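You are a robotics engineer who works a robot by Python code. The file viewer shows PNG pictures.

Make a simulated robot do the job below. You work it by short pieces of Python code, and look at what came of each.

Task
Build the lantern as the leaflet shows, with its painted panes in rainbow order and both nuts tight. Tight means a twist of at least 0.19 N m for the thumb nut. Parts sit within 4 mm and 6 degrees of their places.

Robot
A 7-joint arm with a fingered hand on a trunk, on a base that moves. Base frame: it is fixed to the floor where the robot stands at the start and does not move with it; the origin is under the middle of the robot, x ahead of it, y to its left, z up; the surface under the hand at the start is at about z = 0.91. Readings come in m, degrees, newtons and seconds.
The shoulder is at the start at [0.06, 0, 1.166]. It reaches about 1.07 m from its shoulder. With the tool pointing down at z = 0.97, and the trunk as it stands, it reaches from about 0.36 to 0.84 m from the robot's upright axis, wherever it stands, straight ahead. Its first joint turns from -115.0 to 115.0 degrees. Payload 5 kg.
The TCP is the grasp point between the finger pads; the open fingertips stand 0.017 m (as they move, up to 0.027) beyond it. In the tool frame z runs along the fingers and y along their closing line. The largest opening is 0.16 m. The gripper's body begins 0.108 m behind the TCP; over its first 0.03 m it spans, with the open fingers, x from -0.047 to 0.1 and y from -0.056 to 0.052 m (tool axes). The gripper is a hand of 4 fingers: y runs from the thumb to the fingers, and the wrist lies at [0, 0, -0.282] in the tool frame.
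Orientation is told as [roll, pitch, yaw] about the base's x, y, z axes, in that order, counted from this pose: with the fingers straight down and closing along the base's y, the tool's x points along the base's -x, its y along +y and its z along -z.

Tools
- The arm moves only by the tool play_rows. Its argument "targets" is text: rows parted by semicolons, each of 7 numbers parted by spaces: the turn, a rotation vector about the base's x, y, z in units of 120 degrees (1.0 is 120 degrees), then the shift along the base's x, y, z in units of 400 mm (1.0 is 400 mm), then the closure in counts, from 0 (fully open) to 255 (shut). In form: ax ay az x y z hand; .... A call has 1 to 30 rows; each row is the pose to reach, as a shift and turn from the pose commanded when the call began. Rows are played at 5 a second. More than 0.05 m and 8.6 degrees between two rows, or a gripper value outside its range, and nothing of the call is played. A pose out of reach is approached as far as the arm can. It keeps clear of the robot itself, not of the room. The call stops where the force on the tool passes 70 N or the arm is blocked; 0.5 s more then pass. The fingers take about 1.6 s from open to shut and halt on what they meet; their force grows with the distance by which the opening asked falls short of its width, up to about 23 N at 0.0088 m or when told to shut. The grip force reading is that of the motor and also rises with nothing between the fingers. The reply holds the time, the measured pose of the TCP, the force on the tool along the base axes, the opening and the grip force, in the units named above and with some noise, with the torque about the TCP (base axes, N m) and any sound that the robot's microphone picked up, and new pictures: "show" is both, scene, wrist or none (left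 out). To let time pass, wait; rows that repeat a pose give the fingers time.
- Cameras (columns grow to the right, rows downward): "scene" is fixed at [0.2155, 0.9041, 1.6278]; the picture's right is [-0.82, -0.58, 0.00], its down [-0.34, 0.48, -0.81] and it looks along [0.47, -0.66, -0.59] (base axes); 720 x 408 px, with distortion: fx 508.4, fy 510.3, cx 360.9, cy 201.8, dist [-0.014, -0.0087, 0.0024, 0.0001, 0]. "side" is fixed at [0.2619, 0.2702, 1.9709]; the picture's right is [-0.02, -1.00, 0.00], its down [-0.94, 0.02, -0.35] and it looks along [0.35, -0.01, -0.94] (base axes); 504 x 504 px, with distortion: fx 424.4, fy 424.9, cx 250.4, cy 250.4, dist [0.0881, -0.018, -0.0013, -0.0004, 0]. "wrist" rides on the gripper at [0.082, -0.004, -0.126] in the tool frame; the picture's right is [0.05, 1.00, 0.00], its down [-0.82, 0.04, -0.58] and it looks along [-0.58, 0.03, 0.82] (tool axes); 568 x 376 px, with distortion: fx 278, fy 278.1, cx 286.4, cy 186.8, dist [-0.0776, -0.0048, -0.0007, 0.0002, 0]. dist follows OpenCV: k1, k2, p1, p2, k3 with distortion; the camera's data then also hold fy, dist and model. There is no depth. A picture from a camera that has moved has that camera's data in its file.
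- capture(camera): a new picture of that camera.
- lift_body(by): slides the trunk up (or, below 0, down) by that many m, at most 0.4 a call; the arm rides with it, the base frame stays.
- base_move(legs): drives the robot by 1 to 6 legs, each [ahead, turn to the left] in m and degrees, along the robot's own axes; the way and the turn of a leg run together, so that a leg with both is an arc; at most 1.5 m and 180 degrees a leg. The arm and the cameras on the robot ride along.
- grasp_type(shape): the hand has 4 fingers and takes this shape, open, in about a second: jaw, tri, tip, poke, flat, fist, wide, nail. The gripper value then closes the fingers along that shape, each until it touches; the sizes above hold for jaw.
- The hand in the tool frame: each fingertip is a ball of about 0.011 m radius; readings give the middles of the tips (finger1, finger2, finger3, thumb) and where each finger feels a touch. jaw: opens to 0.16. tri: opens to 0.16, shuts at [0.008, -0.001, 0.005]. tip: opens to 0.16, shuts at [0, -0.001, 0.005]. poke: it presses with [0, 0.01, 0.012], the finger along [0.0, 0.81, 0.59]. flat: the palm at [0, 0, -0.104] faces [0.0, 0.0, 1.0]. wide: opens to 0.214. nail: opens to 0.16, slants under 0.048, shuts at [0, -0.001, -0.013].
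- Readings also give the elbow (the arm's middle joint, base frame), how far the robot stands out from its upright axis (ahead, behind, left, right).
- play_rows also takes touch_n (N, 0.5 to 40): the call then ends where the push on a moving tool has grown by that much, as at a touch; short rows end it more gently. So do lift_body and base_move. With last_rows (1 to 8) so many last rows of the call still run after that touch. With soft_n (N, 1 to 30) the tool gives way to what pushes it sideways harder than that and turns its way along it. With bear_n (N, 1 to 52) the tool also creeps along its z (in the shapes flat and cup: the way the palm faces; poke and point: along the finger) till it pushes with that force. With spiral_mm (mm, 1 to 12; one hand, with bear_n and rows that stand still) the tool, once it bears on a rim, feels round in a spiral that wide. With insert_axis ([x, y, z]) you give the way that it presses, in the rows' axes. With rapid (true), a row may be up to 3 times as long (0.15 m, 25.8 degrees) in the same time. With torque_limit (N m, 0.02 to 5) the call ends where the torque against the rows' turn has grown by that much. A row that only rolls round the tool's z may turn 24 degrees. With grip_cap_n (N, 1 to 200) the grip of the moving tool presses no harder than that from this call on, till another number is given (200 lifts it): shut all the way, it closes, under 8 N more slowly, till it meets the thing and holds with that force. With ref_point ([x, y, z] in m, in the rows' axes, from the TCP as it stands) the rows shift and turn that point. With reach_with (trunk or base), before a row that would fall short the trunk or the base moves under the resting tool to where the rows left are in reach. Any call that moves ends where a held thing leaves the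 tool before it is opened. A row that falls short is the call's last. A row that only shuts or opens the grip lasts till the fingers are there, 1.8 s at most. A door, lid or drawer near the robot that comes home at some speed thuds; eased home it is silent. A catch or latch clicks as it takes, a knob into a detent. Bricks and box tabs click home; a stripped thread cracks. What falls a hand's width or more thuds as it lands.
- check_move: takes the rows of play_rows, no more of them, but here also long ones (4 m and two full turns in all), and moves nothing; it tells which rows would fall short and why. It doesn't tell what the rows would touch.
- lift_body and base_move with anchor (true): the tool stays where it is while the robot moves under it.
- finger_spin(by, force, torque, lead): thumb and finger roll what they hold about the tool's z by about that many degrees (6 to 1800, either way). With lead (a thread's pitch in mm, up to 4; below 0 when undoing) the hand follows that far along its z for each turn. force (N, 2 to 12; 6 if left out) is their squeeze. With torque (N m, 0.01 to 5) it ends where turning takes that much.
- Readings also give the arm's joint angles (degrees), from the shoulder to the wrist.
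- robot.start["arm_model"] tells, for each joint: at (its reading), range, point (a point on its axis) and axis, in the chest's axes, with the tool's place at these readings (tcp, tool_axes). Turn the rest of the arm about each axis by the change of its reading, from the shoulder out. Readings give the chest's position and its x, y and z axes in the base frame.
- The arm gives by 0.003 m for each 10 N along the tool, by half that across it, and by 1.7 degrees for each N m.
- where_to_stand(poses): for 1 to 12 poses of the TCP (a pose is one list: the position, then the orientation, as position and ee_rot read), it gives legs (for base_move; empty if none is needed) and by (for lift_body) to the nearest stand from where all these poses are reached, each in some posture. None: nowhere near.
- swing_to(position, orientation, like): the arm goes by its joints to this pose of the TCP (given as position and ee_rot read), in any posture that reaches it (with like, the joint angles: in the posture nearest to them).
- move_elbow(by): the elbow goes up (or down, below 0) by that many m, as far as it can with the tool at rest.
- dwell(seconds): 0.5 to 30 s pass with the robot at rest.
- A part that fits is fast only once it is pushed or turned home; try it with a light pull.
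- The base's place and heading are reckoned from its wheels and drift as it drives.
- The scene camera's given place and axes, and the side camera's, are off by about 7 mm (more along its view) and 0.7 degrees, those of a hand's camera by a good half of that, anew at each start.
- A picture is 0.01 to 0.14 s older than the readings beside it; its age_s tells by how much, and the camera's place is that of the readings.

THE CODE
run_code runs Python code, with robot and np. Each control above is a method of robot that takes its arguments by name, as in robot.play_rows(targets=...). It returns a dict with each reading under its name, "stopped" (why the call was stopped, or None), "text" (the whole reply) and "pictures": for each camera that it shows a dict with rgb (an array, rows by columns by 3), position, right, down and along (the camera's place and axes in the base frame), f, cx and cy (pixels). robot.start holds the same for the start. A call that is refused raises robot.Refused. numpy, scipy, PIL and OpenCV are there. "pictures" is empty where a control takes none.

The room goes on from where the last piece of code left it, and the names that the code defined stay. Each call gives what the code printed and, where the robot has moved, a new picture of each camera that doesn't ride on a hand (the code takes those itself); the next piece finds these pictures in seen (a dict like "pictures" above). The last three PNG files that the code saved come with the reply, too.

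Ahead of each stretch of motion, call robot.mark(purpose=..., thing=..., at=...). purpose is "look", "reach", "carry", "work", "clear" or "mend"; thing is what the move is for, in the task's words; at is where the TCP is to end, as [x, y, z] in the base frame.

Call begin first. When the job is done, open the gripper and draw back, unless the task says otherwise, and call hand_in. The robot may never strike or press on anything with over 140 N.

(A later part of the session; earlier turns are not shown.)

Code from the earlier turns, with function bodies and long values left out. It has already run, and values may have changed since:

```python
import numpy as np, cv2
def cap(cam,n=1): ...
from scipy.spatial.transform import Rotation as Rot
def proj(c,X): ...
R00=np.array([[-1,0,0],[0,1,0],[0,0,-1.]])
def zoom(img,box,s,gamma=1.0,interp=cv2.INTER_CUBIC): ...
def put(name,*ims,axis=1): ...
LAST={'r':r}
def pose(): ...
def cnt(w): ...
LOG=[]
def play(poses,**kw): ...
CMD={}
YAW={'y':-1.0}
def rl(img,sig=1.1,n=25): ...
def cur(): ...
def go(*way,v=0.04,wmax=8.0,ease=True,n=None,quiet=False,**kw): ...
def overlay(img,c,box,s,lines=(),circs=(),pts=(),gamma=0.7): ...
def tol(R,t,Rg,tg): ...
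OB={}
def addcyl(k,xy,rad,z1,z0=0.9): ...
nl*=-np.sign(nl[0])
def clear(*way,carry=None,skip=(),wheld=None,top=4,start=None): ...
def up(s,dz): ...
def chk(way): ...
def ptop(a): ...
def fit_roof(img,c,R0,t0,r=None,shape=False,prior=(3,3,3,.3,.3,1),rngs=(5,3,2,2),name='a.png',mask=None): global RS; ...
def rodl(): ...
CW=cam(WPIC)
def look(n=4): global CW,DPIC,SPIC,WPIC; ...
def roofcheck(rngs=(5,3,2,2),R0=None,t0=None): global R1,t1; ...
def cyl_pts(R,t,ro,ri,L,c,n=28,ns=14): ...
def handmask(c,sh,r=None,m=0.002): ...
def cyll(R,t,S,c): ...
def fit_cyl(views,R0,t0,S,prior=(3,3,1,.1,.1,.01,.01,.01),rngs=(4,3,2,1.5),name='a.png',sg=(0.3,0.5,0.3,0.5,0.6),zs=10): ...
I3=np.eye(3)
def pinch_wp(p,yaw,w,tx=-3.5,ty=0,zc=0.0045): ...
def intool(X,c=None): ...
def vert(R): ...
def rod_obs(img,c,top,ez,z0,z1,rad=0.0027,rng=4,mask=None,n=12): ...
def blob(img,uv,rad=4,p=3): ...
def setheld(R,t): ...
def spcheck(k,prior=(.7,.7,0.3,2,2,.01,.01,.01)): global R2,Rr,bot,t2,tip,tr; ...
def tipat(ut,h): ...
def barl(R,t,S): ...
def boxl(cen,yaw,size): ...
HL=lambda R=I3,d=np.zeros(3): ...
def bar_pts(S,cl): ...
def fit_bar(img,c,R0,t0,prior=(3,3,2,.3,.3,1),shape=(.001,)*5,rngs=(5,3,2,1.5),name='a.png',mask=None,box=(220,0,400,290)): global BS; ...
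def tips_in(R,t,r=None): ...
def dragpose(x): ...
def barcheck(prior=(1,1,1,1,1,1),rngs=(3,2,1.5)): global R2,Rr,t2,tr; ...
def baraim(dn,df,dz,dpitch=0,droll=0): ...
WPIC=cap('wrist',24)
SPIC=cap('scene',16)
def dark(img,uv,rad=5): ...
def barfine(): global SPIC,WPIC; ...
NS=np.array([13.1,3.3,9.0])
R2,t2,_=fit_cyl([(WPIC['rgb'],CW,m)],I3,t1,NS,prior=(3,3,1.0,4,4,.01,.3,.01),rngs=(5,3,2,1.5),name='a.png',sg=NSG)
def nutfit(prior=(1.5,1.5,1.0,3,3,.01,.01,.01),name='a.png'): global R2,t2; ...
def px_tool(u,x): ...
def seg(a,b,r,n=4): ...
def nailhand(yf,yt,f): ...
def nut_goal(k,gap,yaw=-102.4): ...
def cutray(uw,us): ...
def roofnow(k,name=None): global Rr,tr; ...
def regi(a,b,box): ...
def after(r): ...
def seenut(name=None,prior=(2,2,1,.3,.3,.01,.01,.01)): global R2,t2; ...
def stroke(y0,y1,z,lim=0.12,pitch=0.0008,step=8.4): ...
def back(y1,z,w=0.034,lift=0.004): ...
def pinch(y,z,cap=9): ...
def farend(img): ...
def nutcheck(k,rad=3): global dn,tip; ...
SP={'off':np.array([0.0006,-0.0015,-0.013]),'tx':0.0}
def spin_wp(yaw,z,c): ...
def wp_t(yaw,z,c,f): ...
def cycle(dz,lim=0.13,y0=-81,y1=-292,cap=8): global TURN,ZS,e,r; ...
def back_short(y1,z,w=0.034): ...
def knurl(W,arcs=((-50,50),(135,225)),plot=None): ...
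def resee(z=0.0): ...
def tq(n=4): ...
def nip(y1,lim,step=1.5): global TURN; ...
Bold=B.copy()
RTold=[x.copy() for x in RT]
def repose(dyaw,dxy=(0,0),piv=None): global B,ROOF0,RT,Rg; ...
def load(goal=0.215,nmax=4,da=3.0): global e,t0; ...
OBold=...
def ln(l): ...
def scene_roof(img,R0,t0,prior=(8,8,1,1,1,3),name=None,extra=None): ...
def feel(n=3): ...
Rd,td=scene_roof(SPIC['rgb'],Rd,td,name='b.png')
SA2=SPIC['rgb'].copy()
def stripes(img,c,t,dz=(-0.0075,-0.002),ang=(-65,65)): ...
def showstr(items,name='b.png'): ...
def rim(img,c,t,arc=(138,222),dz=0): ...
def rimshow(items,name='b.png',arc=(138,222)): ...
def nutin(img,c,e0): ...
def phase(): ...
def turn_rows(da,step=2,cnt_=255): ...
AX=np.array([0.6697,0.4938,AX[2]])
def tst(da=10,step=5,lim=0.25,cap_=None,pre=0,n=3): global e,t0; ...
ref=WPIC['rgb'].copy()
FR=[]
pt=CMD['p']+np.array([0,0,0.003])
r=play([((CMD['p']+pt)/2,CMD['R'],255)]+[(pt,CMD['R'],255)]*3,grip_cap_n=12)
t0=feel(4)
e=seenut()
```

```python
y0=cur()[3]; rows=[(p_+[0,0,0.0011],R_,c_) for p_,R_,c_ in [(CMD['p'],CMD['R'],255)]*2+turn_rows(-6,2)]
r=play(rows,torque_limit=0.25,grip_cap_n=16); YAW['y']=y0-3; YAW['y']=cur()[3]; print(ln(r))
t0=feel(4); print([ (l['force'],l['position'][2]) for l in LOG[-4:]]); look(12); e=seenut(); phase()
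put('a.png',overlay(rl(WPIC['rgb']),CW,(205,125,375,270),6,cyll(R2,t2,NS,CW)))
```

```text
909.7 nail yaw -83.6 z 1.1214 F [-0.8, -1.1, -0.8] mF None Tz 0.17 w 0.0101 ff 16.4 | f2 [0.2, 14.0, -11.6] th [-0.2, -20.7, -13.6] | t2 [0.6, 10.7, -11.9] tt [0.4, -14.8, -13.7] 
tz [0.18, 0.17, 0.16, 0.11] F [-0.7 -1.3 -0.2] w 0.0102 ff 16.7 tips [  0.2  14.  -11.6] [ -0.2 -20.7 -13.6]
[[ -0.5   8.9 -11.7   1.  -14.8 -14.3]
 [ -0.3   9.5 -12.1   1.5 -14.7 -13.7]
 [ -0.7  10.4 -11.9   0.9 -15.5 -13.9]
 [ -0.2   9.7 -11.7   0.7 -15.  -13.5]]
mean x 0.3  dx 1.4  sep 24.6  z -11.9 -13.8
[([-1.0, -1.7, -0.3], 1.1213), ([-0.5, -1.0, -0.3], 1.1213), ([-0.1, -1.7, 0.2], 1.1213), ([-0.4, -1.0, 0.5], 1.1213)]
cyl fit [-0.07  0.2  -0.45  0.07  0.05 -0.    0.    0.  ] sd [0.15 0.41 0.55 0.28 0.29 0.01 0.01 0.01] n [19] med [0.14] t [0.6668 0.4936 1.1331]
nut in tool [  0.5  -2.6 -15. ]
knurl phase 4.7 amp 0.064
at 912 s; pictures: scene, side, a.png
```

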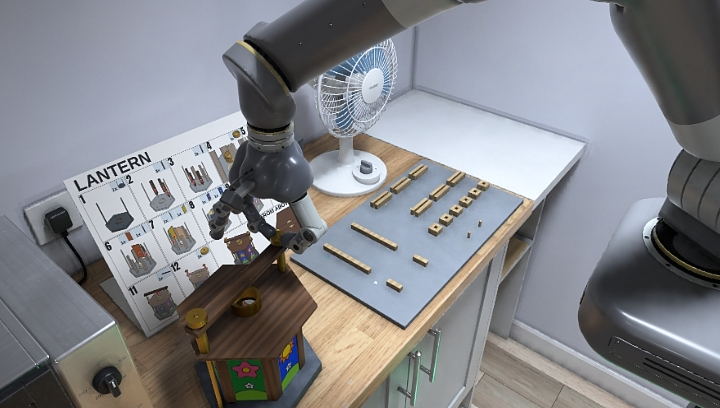

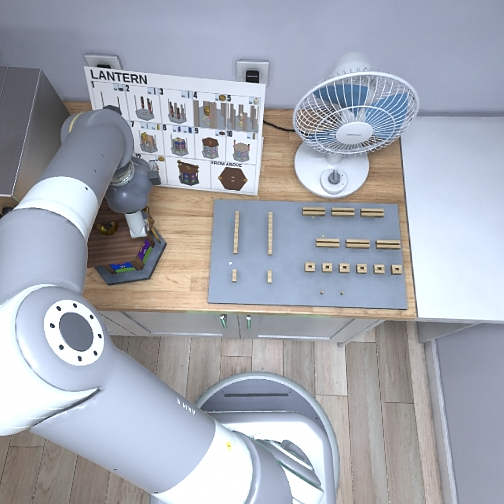

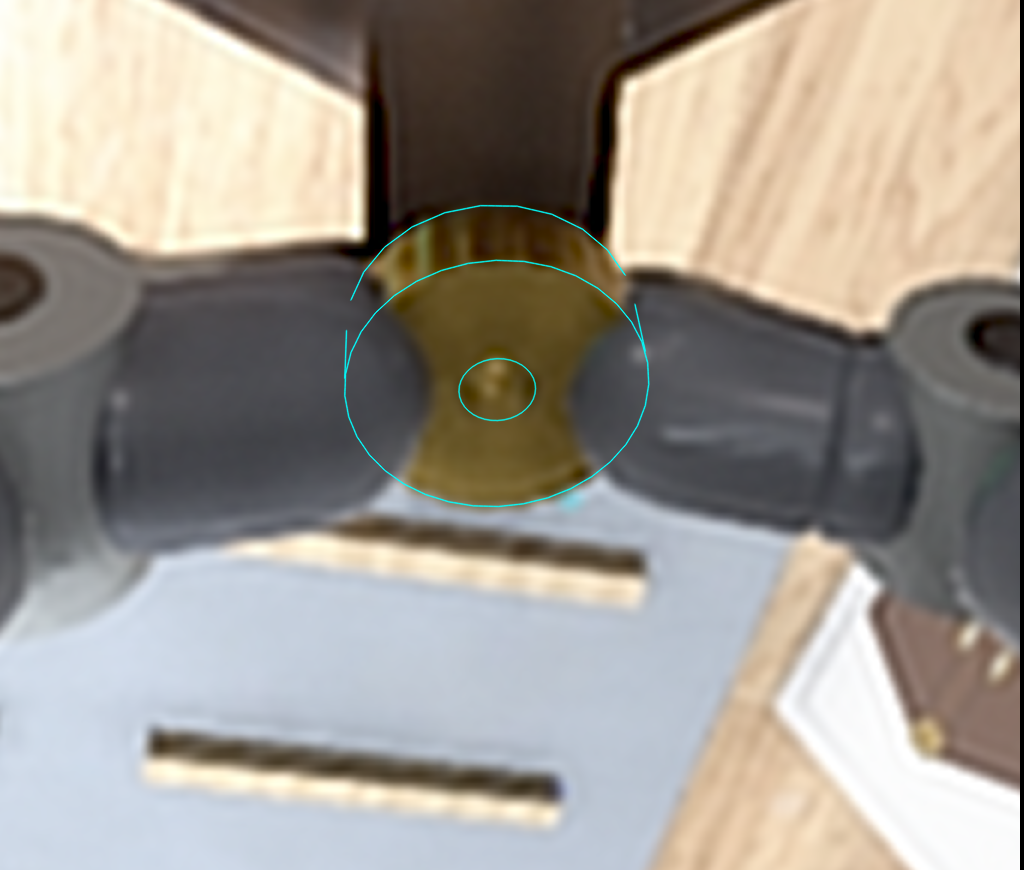

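```python
r=tst(3,1.5,0.11,21,pre=2,n=4); print([ (l['force'],l['position'][2]) for l in LOG[-4:]])
put('a.png',overlay(rl(WPIC['rgb']),CW,(205,125,375,270),6,cyll(R2,t2,NS,CW)))
```

```text
912.8 nail yaw -86.3 z 1.1215 F [0.1, -2.5, -0.2] mF None Tz 0.19 w 0.009 ff 20.9 | f2 [0.2, 14.0, -11.6] th [-0.3, -20.1, -14.4] | t2 [0.0, 10.7, -11.8] tt [1.5, -13.8, -14.0] 
tz [0.23, 0.21, 0.19, 0.26] F [-0.3 -1.1  0.5] w 0.009 ff 21.2 tips [  0.2  14.  -11.6] [ -0.3 -20.1 -14.4]
[[ -0.1   9.9 -11.7   0.8 -13.8 -13.4]
 [  0.2   9.  -12.4   1.5 -14.1 -14.6]
 [  0.5   9.6 -11.8   1.1 -14.1 -13.6]
 [ -0.4   9.3 -11.5   0.8 -14.  -14.2]]
mean x 0.6  dx 1.0  sep 23.4  z -11.8 -14.0
cyl fit [ 0.57 -0.8  -1.09  0.18  0.   -0.    0.    0.  ] sd [0.13 0.39 0.53 0.28 0.29 0.01 0.01 0.01] n [22] med [0.13] t [0.6676 0.4938 1.1322]
nut in tool [ -0.3  -2.2 -13.9]
knurl phase 5.6 amp 0.040
[([-0.4, -1.3, 0.3], 1.1215), ([0.0, -1.2, 0.6], 1.1215), ([-0.6, -0.8, 0.2], 1.1215), ([0.6, -0.9, 0.7], 1.1215)]
at 915 s; pictures: scene, side, a.png
```

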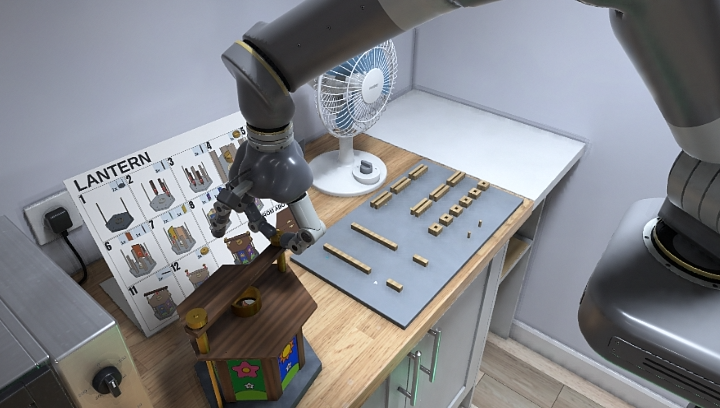

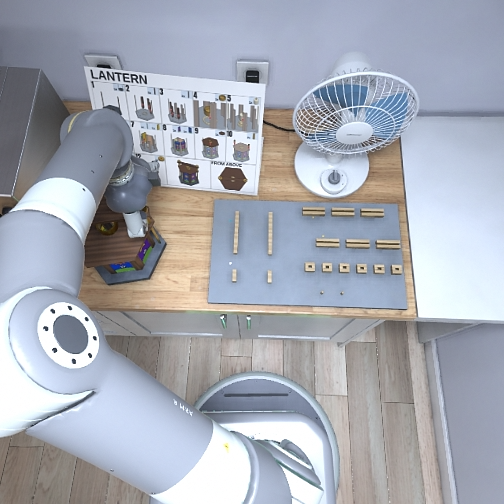

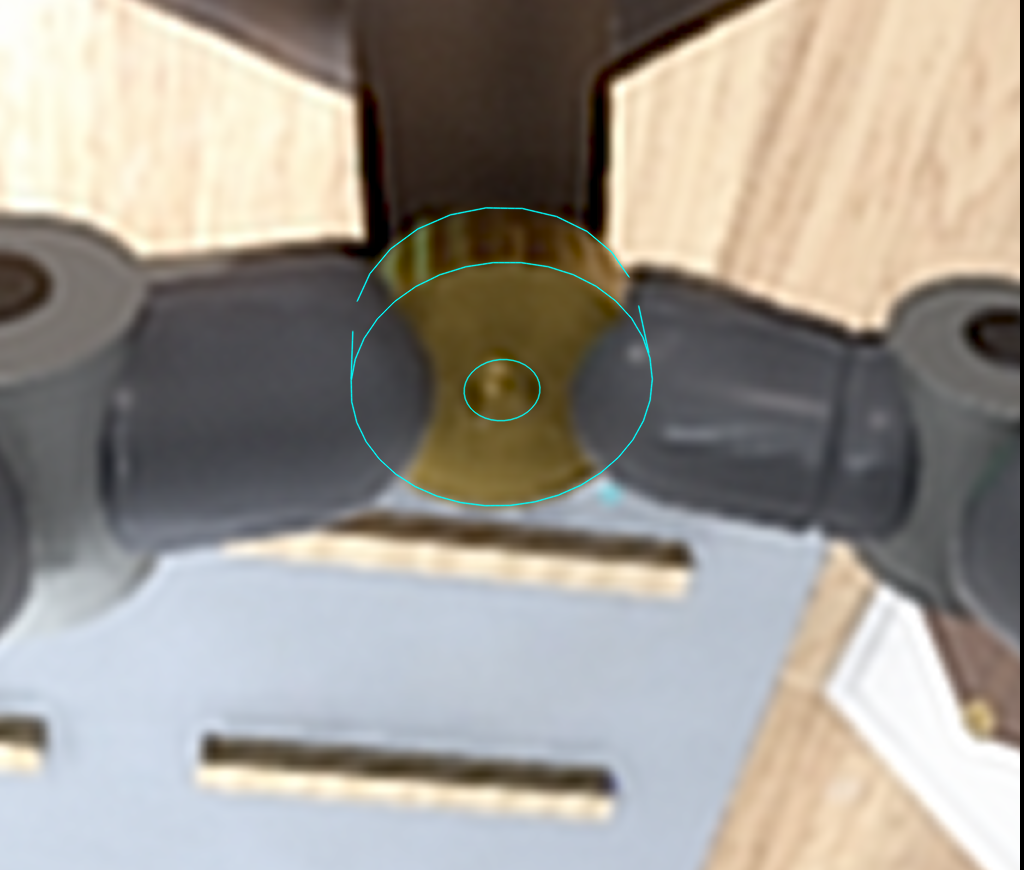

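```python
SA3=SPIC['rgb'].copy(); K=[('%.1f'%cur()[3],(WPIC['rgb'].copy(),CW,t2.copy()))]
r=tst(3,1.5,0.08,200,pre=1,n=5); print([ (l['force'],l['position'][2]) for l in LOG[-5:]])
K.append(('%.1f'%cur()[3],(WPIC['rgb'].copy(),CW,t2.copy())))
print(regi(SA3,SPIC['rgb'],(215,350,300,400)),regi(SA3,SPIC['rgb'],(180,300,215,345)),regi(SA2,SPIC['rgb'],(180,300,215,345)))
put('a.png',*[zoom(rl(k[1][0]),(255,150,335,220),8,0.7) for k in K]); rimshow(K,arc=(142,215))
```

```text
915.6 nail yaw -89.2 z 1.1216 F [-1.7, -0.4, 0.6] mF None Tz 0.19 w 0.0089 ff 22.7 | f2 [0.2, 14.0, -11.6] th [-0.3, -20.1, -14.4] | t2 [-0.7, 10.6, -12.2] tt [1.2, -13.5, -14.5] 
tz [0.23, 0.23, 0.26, 0.23, 0.24] F [-0.5 -1.5 -0.2] w 0.0089 ff 22.3 tips [  0.2  14.  -11.6] [ -0.3 -20.1 -14.4]
[[  0.    9.8 -12.    0.8 -13.4 -14.5]
 [ -0.3   9.7 -12.5   0.6 -14.2 -13.3]
 [ -0.4  10.  -12.1   1.2 -13.9 -14.3]
 [  0.    9.7 -12.    1.3 -14.  -14.4]
 [  0.1  10.5 -11.7   2.3 -14.1 -13.4]]
mean x 0.6  dx 1.4  sep 23.9  z -12.1 -14.0
cyl fit [-0.02  0.01  0.06  0.07  0.04 -0.    0.    0.  ] sd [0.13 0.4  0.55 0.28 0.29 0.01 0.01 0.01] n [24] med [0.21] t [0.6686 0.4938 1.1333]
nut in tool [ -0.3  -2.2 -14. ]
knurl phase 7.3 amp 0.084
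[([-0.3, -1.2, 0.1], 1.1215), ([-0.4, -2.0, 0.3], 1.1215), ([0.3, -1.3, -0.7], 1.1215), ([-0.2, -1.4, -0.3], 1.1215), ([-0.7, -1.0, -0.5], 1.1215)]
(0.999, array([ 0., -0.])) (0.998, array([ 0.01, -0.  ])) (0.958, array([-0.24,  0.01]))
-87.0 best n 14 amp 0.120 {18: (np.float64(0.09), np.float64(4.0)), 20: (np.float64(0.063), np.float64(3.2)), 24: (np.float64(0.031), np.float64(5.4)), 28: (np.float64(0.041), np.float64(6.1))}
-90.0 best n 25 amp 0.076 {18: (np.float64(0.058), np.float64(6.2)), 20: (np.float64(0.045), np.float64(6.9)), 24: (np.float64(0.072), np.float64(7.3)), 28: (np.float64(0.055), np.float64(6.4))}
at 918 s; pictures: scene, side, a.png, b.png
```

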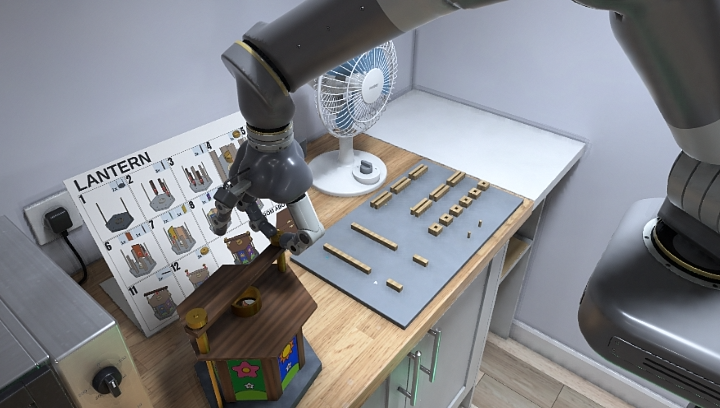

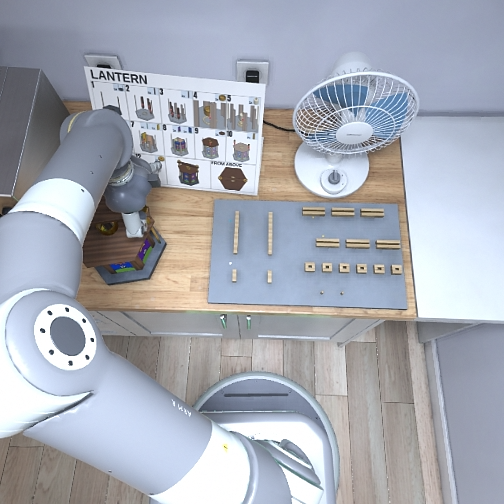

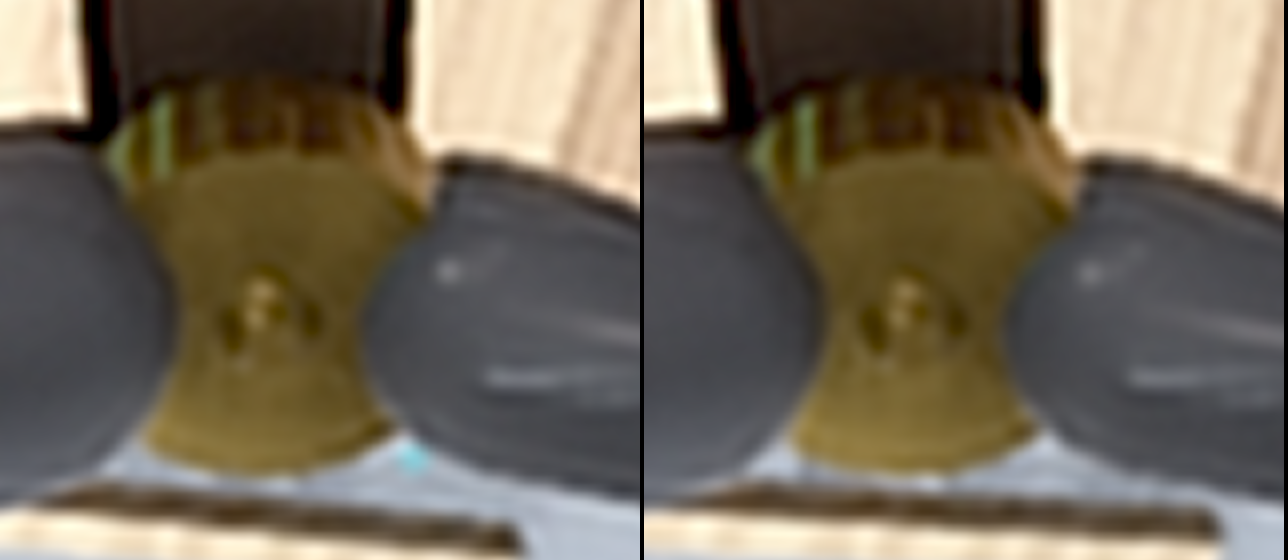

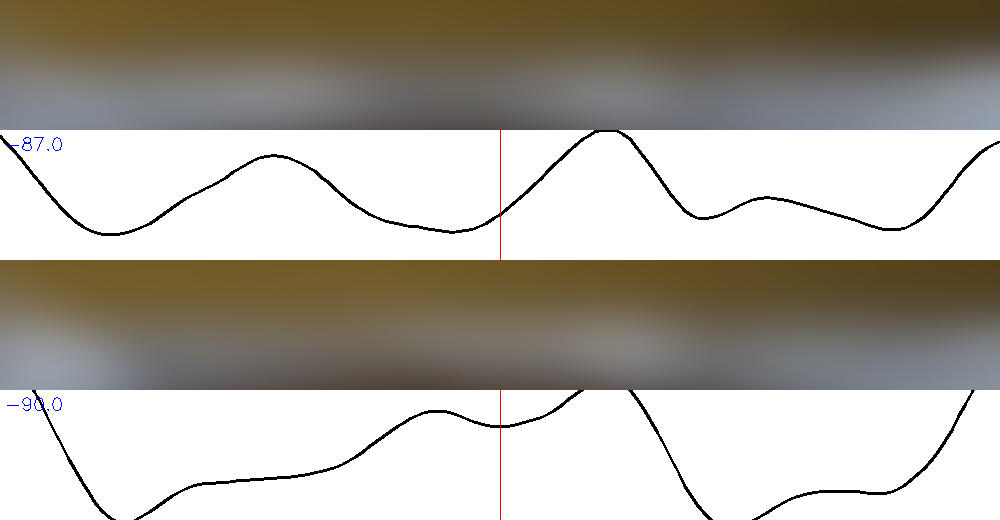

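```python
y0=cur()[3]; rows=turn_rows(-12,2); rows=[(p_+[0,0,0.0005*(i+1)/6],R_,c_) for i,(p_,R_,c_) in enumerate(rows)]
r=play(rows,torque_limit=0.08); YAW['y']=y0-6; YAW['y']=cur()[3]; print(ln(r))
t0=feel(4); print([ (l['force'],l['position'][2]) for l in LOG[-4:]]); look(12); e=seenut(); phase()
K.append(('%.1f'%cur()[3],(WPIC['rgb'].copy(),CW,t2.copy())))
print(regi(SA3,SPIC['rgb'],(215,350,300,400)),regi(SA3,SPIC['rgb'],(180,300,215,345)))
put('a.png',*[zoom(rl(k[1][0]),(255,150,335,220),8,0.7) for k in K[-2:]])
```

```text
919.7 nail yaw -101.4 z 1.1231 F [-1.8, -1.8, -1.7] mF None Tz 0.26 w 0.0085 ff 22.9 | f2 [-0.1, 13.9, -10.8] th [0.3, -21.2, -14.0] | t2 [-1.8, 9.5, -12.0] tt [1.3, -15.0, -12.6] 
tz [0.27, 0.26, 0.23, 0.22] F [-1.2 -1.2 -2.5] w 0.0085 ff 23.0 tips [ -0.1  13.9 -10.8] [  0.3 -21.2 -14. ]
[[ -1.5   9.6 -12.1   0.8 -15.  -12.4]
 [ -0.6   9.4 -12.4   0.7 -15.9 -13.5]
 [ -0.6  10.2 -11.2   0.7 -15.  -13.4]
 [ -0.4  10.  -11.7   1.5 -15.2 -13.4]]
mean x 0.1  dx 1.7  sep 25.1  z -11.9 -13.2
[([-1.1, -1.6, -1.8], 1.1231), ([-2.0, -0.9, -3.0], 1.1231), ([-2.0, -0.7, -2.9], 1.1231), ([-1.1, -1.9, -2.1], 1.1231)]
cyl fit [ 1.67  1.04  2.26 -0.13 -0.02  0.    0.    0.  ] sd [0.11 0.52 0.64 0.29 0.3  0.01 0.01 0.01] n [18] med [0.33] t [0.6702 0.4937 1.1365]
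nut in tool [  1.   -0.6 -16.2]
knurl phase -2.3 amp 0.084
(0.996, array([-0.01, -0.01])) (0.988, array([ 0.  , -0.02]))
at 922 s; pictures: scene, side, a.png
```

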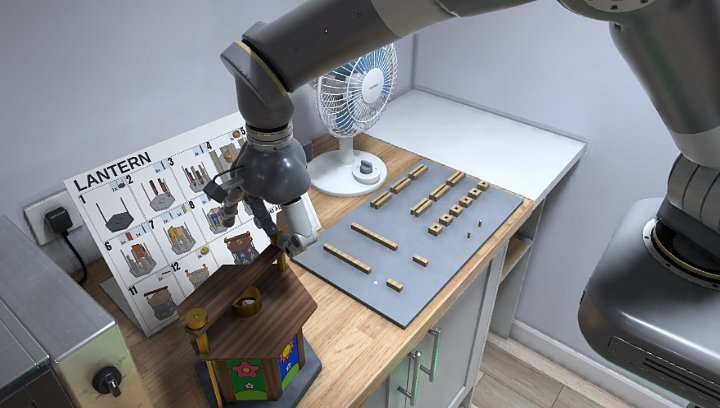

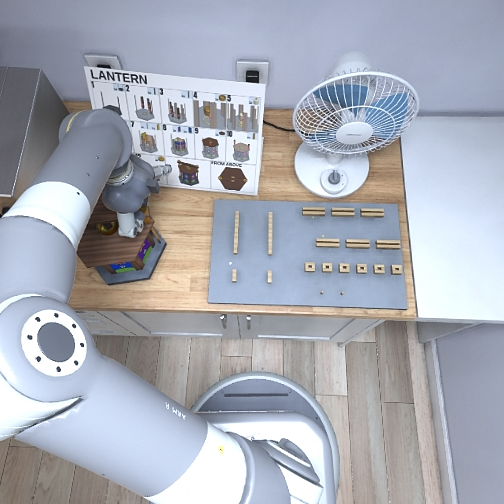

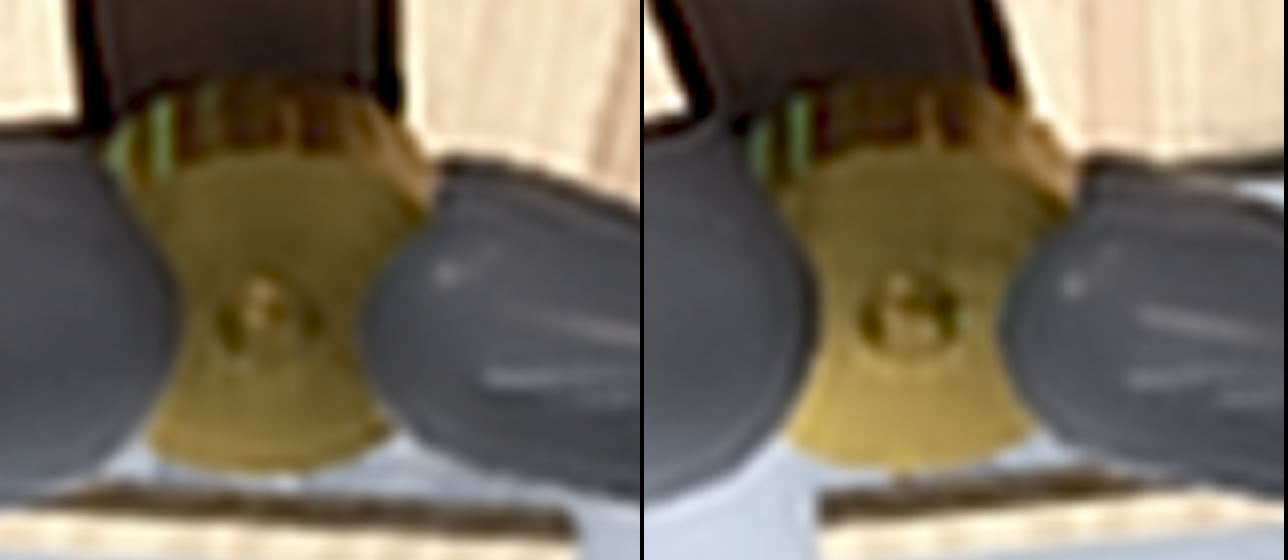

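```python
# lantern pose now
Re,te=scene_roof(SPIC['rgb'],Rd,td); yawL=np.degrees(np.arctan2(Re[1,0],Re[0,0])); print(te,yawL,tol(Re,te,Rd,td).round(2))
XA=np.array([0.6685,0.4935]); uL=np.array([np.cos(np.radians(yawL)),np.sin(np.radians(yawL))]); XB=XA-0.1775*uL; print('B',XB)
dyaw=yawL-Bold[3]; Qs=Rot.from_euler('z',dyaw,degrees=True).as_matrix(); piv=np.r_[RTold[0][:2],0]; new=np.r_[XA,0]
for k in ['rod0','rod180','base','post120','post60','post0','post180','post300','post240','Lred','Lora','Lyel','Lgrn','Lblu','Lpur','roof','chim','bar','sp180','sp0','nut0']:
    OB[k]=(lambda f,Q,a,b:(lambda P:f((P-b)@Q+a)))(OBold[k],Qs,piv,new)
addcyl('nut180',XB,0.0131,1.136,1.122)
AXA=AX.copy(); AX=np.r_[XB,AX[2]]; SP['off']=np.array([0,-0.0022,-0.013])
c=cnt(0.037); s=cur(); s[6]=c; print(s)
yB=yawL-13.6; print('flats of B at',yB)
w1=up(s,0.016); w2=up(s,0.030); w2[1]+=0.015; w2[3]+=2
w3=spin_wp(yB,1.155,c); w3[1]-=0.02; w4=spin_wp(yB,1.143,c); w5=spin_wp(yB,1.124,c); w6=spin_wp(yB-14,1.124,c)
clear(w1,w2,w3,w4,w5,w6,start=s,top=12); chk([w1,w2,w3,w4,w5,w6])
```

```text
roof fit [-0.05  0.38 -0.08 -0.01 -0.02 -0.26  0.   -0.   -0.    0.    0.  ] sd [0.41 0.36 0.55 0.11 0.14 0.14] n 92 med 0.18
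[0.6526 0.5851 1.0699] -82.25400492312735 [-0.05  0.38 -0.08 -0.01 -0.02 -0.26]
B [0.6446 0.6694]
[   0.6701    0.4948    1.1238 -102.       -3.        0.      196.    ]
flats of B at -95.85400492312735
Traceback (most recent call last):
  File "code374", line 14, in <module>
    clear(w1,w2,w3,w4,w5,w6,start=s,top=12); chk([w1,w2,w3,w4,w5,w6])
    ~~~~~^^^^^^^^^^^^^^^^^^^^^^^^^^^^^^^^^^
  File "code33", line 43, in clear
    dd=f(P)-S[:,3]; j=dd.argmin()
       ~^^^
  File "code33", line 30, in <lambda>
    OB['leaflet']=lambda P:np.hypot(np.maximum((P-XB['lfBL'])@nl,0),np.maximum(np.maximum(0.21-P[:,1],P[:,1]-0.655),0))
                                                  ~~^^^^^^^^
IndexError: only integers, slices (`:`), ellipsis (`...`), numpy.newaxis (`None`) and integer or boolean arrays are valid indices
at 922 s; pictures: none, as the robot has not moved
```

```python
NB=XB.copy()
cands=[k for k,v in globals().items() if isinstance(v,dict) and 'lfBL' in v]; print(cands)
l=[l for l in LOG if l.get('time')==841.6][0]; Rl=Rot.from_euler('xyz',l['ee_rot'],degrees=True).as_matrix()@R00
P=np.array(l['position'])+np.array(l['fingertips'])@Rl.T-[0,0,0.011]; d0=P@nl-np.array([0.1732,0.2306,0.1571,0.2791]); print(nl,d0)
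XB=dict(globals()[cands[0]]) if cands else {'lfBL':nl*d0.mean()}
for k,f in OB.items():
    try: f(np.zeros((2,3)))
    except Exception as ex: print(k,ex)
clear(w1,w2,w3,w4,w5,w6,start=s,top=12); chk([w1,w2,w3,w4,w5,w6])
clear(w1,w2,w3,w4,w5,w6,start=s,top=5,skip=('nut0','nut180','bar','rod0','rod180','sp0','sp180','roof','chim'))
```

```text
['F0', 'X0', 'SD']
[-0.8581  0.1159  0.5002] [-0.2064 -0.2063 -0.2064 -0.2063]
leaflet operands could not be broadcast together with shapes (2,3) (2,2) 
Traceback (most recent call last):
  File "code375", line 10, in <module>
    clear(w1,w2,w3,w4,w5,w6,start=s,top=12); chk([w1,w2,w3,w4,w5,w6])
    ~~~~~^^^^^^^^^^^^^^^^^^^^^^^^^^^^^^^^^^
  File "code33", line 43, in clear
    dd=f(P)-S[:,3]; j=dd.argmin()
       ~^^^
  File "code33", line 30, in <lambda>
    OB['leaflet']=lambda P:np.hypot(np.maximum((P-XB['lfBL'])@nl,0),np.maximum(np.maximum(0.21-P[:,1],P[:,1]-0.655),0))
                                                ~^~~~~~~~~~~
ValueError: operands could not be broadcast together with shapes (339,3) (2,2)
at 922 s; pictures: none, as the robot has not moved
```

```python
XB={'lfBL':nl*d0.mean()}
clear(w1,w2,w3,w4,w5,w6,start=s,top=12); chk([w1,w2,w3,w4,w5,w6])
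clear(w1,w2,w3,w4,w5,w6,start=s,top=5,skip=('nut0','nut180','bar','rod0','rod180','sp0','sp180','roof','chim'))
```

```text
clear: hand-nut0 1mm @0.00 [-2.0, -30.0, -11.0]; hand-nut180 2mm @0.98 [-2.0, -30.0, -11.0]; hand-bar 6mm @0.98 [-2.0, -30.0, -11.0]; hand-rod180 12mm @0.83 [-2.0, -30.0, -11.0]; hand-rod0 13mm @0.00 [-2.0, 27.0, -9.0]; hand-sp180 17mm @0.85 [-2.0, -30.0, -11.0]; hand-sp0 21mm @0.00 [-2.0, -30.0, -11.0]; hand-oven 49mm @0.83 [37.0, 98.0, -32.0]; hand-roof 52mm @0.85 [-2.0, -30.0, -11.0]; hand-chim 60mm @0.98 [-2.0, 27.0, -9.0]; hand-post180 64mm @0.85 [-2.0, -30.0, -11.0]; hand-Lyel 64mm @0.98 [-2.0, 27.0, -9.0]
every row is in reach
clear: hand-oven 49mm @0.83 [37.0, 98.0, -32.0]; hand-post180 64mm @0.85 [-2.0, -30.0, -11.0]; hand-Lyel 64mm @0.98 [-2.0, 27.0, -9.0]; hand-Lgrn 67mm @0.85 [-2.0, -30.0, -11.0]; hand-post0 67mm @0.00 [-2.0, -30.0, -11.0]
at 922 s; pictures: scene, side
```

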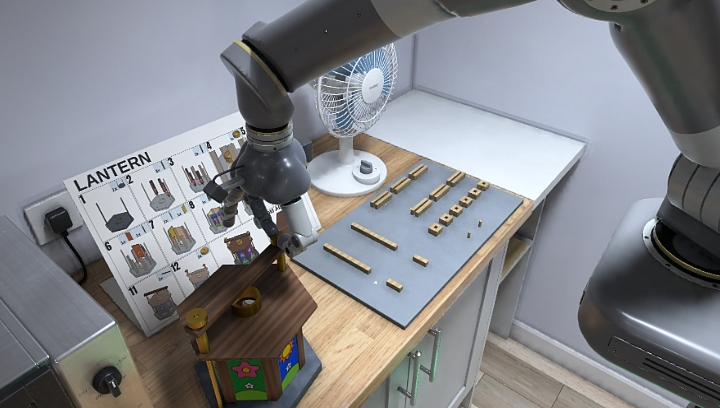

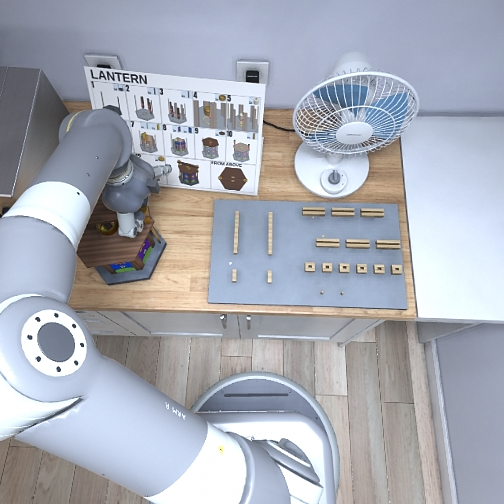

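```python
e=np.array([-0.3,-2.3,-14.0])
r=tst(6,2,0.07,n=5); print([ (l['force'],l['position'][2]) for l in LOG[-5:]])
K.append(('%.1f'%cur()[3],(WPIC['rgb'].copy(),CW,t2.copy())))
print(regi(SA3,SPIC['rgb'],(215,350,300,400)),regi(SA3,SPIC['rgb'],(180,300,215,345)))
put('a.png',*[zoom(rl(k[1][0]),(255,150,335,220),8,0.7) for k in K[-2:]])
```

```text
922.6 nail yaw -107.2 z 1.1231 F [-3.0, -1.8, -1.7] mF None Tz 0.26 w 0.0085 ff 23.0 | f2 [0.5, 14.4, -12.6] th [0.3, -21.2, -14.0] | t2 [-1.2, 9.3, -11.9] tt [-0.1, -15.2, -12.6] 
tz [0.28, 0.26, 0.24, 0.25, 0.27] F [-2.8 -2.1 -2.3] w 0.0085 ff 22.6 tips [  0.5  14.4 -12.6] [  0.3 -21.2 -14. ]
[[ -0.3  10.1 -11.9   0.6 -14.6 -13.4]
 [ -1.3  10.4 -11.8   0.8 -14.8 -12.7]
 [ -1.1   9.7 -12.3   1.1 -14.9 -13.8]
 [ -1.1  10.7 -12.8   0.8 -15.2 -12.6]
 [ -1.4  10.6 -12.2   0.5 -14.9 -13.2]]
mean x -0.1  dx 1.8  sep 25.2  z -12.2 -13.1
cyl fit [-1.9   0.45 -0.74  0.08 -0.03 -0.   -0.    0.  ] sd [0.13 0.41 0.59 0.28 0.29 0.01 0.01 0.01] n [26] med [0.3] t [0.668  0.4943 1.1349]
nut in tool [  0.9  -2.6 -15.5]
knurl phase 4.1 amp 0.084
[([-3.2, -1.0, -3.3], 1.1231), ([-3.1, -2.0, -2.0], 1.1231), ([-4.2, -2.7, -3.2], 1.1231), ([-3.1, -1.5, -3.4], 1.1231), ([-2.7, -2.4, -1.4], 1.1231)]
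(0.991, array([0.  , 0.01])) (0.984, array([-0.01,  0.01]))
at 925 s; pictures: scene, side, a.png
```

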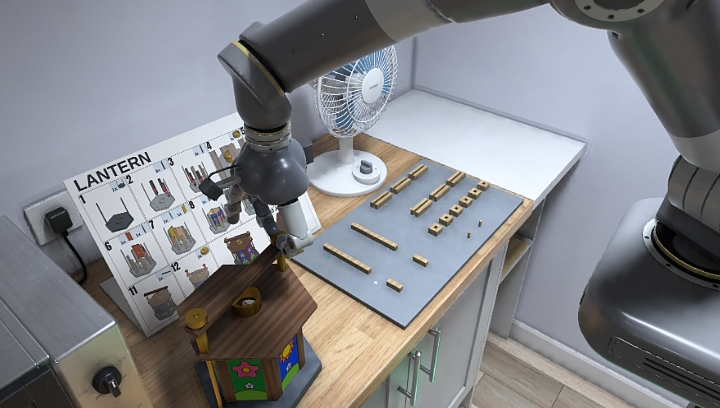

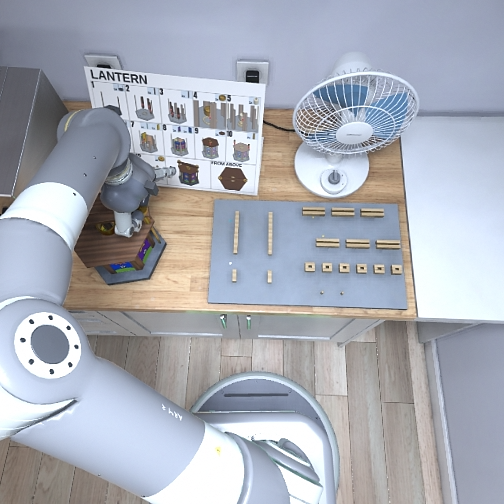

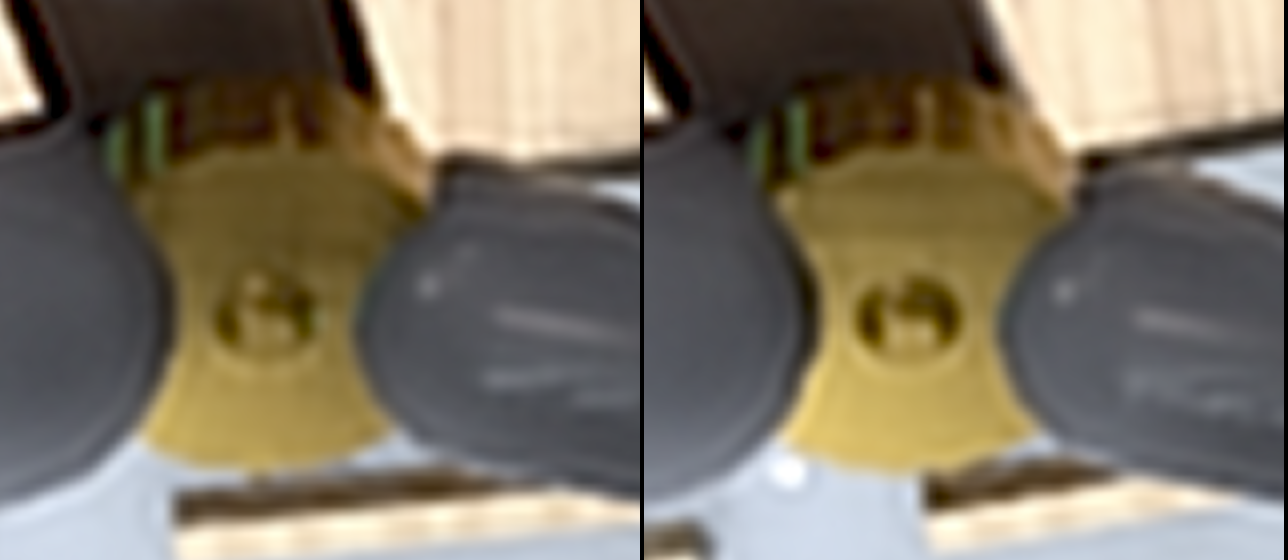

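```python
robot.mark(purpose="reach",thing="second thumb nut",at=[float(x) for x in spin_wp(yB,1.124,0)[:3]])
c=cnt(0.037)
r=play([(CMD['p'],CMD['R'],c)],grip_cap_n=200); print(ln(r))
look(10); e=seenut(); WAend=(WPIC['rgb'].copy(),CW,t2.copy()); phase()
if r['grip_width']>0.033 and not r['stopped']:
    s=cur(); w1=up(s,0.016); w2=up(s,0.030); w2[1]+=0.015; w2[3]+=2
    w4=spin_wp(yB,1.144,c)
    r=go(w1,w2,w3,w4,v=0.03); print(ln(r))
    look(12); setheld(I3,np.r_[NB+[0.0005,0],1.1335]); e=seenut(prior=(4,4,1,.3,.3,.01,.01,.01)); e=seenut(); phase(); p,R=pose(); print(p-CMD['p'],p+R@e*1e-3)
    put('a.png',overlay(rl(WPIC['rgb']),CW,(205,95,375,250),6,cyll(R2,t2,NS,CW)))
```

```text
927.6 nail yaw -106.9 z 1.1228 F [0.2, 0.4, -0.1] mF [-0.21, -0.24, 0.48] Tz 0.02 w 0.0364 ff 0.0 | f2 [0.4, 28.6, -12.6] th [0.7, -30.7, -13.4] | t2 None tt None 
cyl fit [-0.18 -1.24 -1.34 -0.03 -0.02 -0.    0.    0.  ] sd [0.07 0.28 0.39 0.27 0.28 0.01 0.01 0.01] n [39] med [0.19] t [0.666  0.4924 1.1334]
nut in tool [ -0.3  -2.5 -14.2]
knurl phase 1.2 amp 0.131
{'stopped': None, 'time': 929.8, 'position': [0.6499, 0.6704, 1.1409], 'ee_rot': [3.1, -0.1, -95.9], 'force': [0.5, -0.8, 0.5], 'torque': [-0.02, -0.01, -0.01], 'grip_width': 0.0364, 'finger_force': 0.1}
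929.8 nail yaw -95.9 z 1.1409 F [0.5, -0.8, 0.5] mF None Tz -0.01 w 0.0364 ff 0.1 | f2 [0.4, 28.6, -12.6] th [0.7, -30.7, -13.4] | t2 None tt None 
cyl fit [-1.22  1.6   0.77  0.    0.01  0.   -0.    0.  ] sd [0.05 0.26 0.42 0.28 0.28 0.01 0.01 0.01] n [41] med [0.2] t [0.6439 0.671  1.1343]
nut in tool [ 2.9 -3.8  3.2]
cyl fit [ 0.    0.08  0.14  0.05  0.02  0.   -0.    0.  ] sd [0.05 0.26 0.42 0.28 0.28 0.01 0.01 0.01] n [41] med [0.2] t [0.6439 0.6711 1.1344]
nut in tool [ 3.  -3.8  3. ]
knurl phase -5.7 amp 0.027
[ 0.0025  0.0013 -0.0031] [0.6466 0.6737 1.1377]
at 930 s; pictures: scene, side, a.png
```

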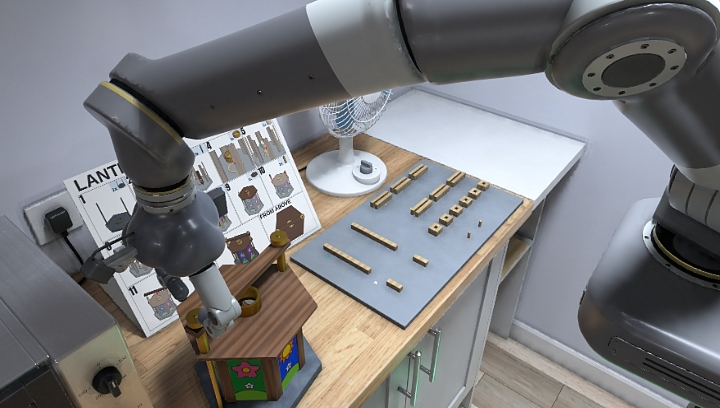

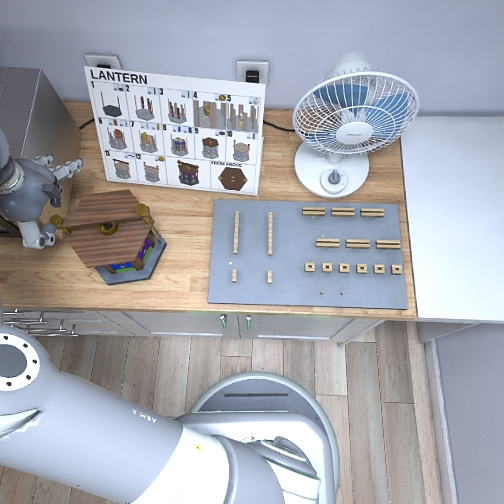

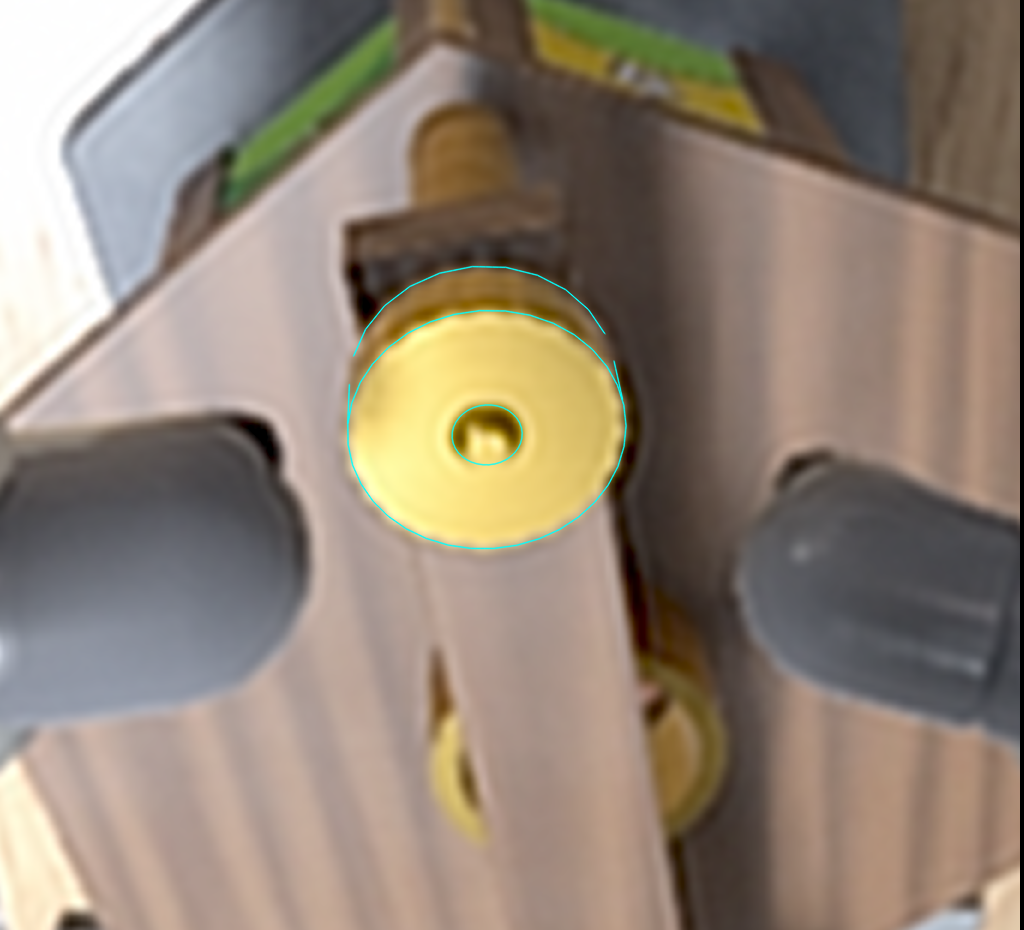

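```python
def wrist_roof(img,c,nut,k,name=None):
    m3=handmask(c,img.shape,m=0.004).astype(np.uint8); Q=Rot.from_euler('z',yawL,degrees=True).as_matrix(); sg=1 if k==0 else -1
    t0_=nut-Q@np.array([sg*0.0887,0,0.068])
    P=np.concatenate([np.array([[x,y,z] for y in(-0.016,0.016) for z in(0.068,0.045)])@Q.T+t0_ for x in np.linspace(-0.108,0.108,14)]); P=P[((P-c['t'])@c['R'])[:,2]>0.05]
    u=proj(c,P); u=u[(np.abs(u[:,0]-284)<400)&(np.abs(u[:,1]-188)<330)]; cv2.fillConvexPoly(m3,cv2.convexHull(np.int32(u)),1)
    R_,t_=Q,t0_
    for i in range(2): R_,t_=fit_roof(img,c,R_,t_,prior=(3,3,3,.3,.3,1),name=name,mask=m3>0)
    X=t_+R_@np.array([sg*0.0887,0,0]); print('roof at the rod',X.round(4),'nut-roof',((nut-X)*1e3).round(1)); return R_,t_,X
_,_,Xa=wrist_roof(*WAend,0,name='b.png')
_,_,Xb=wrist_roof(WPIC['rgb'],CW,t2,1,name='c.png')
_,_,Xa2=wrist_roof(*K[1][1],0)
put('a.png',zoom(rl(K[-1][1][0]),(255,150,335,220),8,0.7),zoom(rl(WAend[0]),(255,150,335,220),8,0.7))
```

```text
roof fit [-1.97  1.3   1.34 -0.38 -0.12 -0.46 -0.    0.    0.   -0.    0.  ] sd [0.13 0.14 0.17 0.16 0.16 0.09] n 41 med 0.11
roof fit [-0.05  0.1  -0.03 -0.13 -0.09 -0.01 -0.    0.    0.   -0.    0.  ] sd [0.13 0.14 0.16 0.15 0.16 0.09] n 41 med 0.12
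roof at the rod [0.6664 0.4945 1.0671] nut-roof [-0.4 -2.1 66.4]
roof fit [-0.35 -0.53 -0.39  0.07  0.12 -0.23 -0.    0.    0.    0.    0.  ] sd [0.15 0.09 0.26 0.09 0.14 0.14] n 52 med 0.12
roof fit [-0.01 -0.01 -0.02  0.02 -0.01 -0.04 -0.    0.    0.    0.    0.  ] sd [0.15 0.08 0.25 0.09 0.14 0.13] n 55 med 0.12
roof at the rod [0.6437 0.6714 1.0662] nut-roof [ 0.2 -0.3 68.2]
roof fit [-2.27  0.7   2.08  0.13  0.22 -0.27  0.    0.    0.    0.    0.  ] sd [0.13 0.24 0.17 0.27 0.24 0.11] n 37 med 0.10
roof fit [ 0.07 -0.08  0.11  0.09  0.18  0.02  0.    0.    0.    0.    0.  ] sd [0.13 0.24 0.17 0.27 0.24 0.11] n 37 med 0.09
roof at the rod [0.6686 0.496  1.0668] nut-roof [ 0.1 -2.2 66.4]
at 930 s; pictures: b.png, c.png, a.png
```

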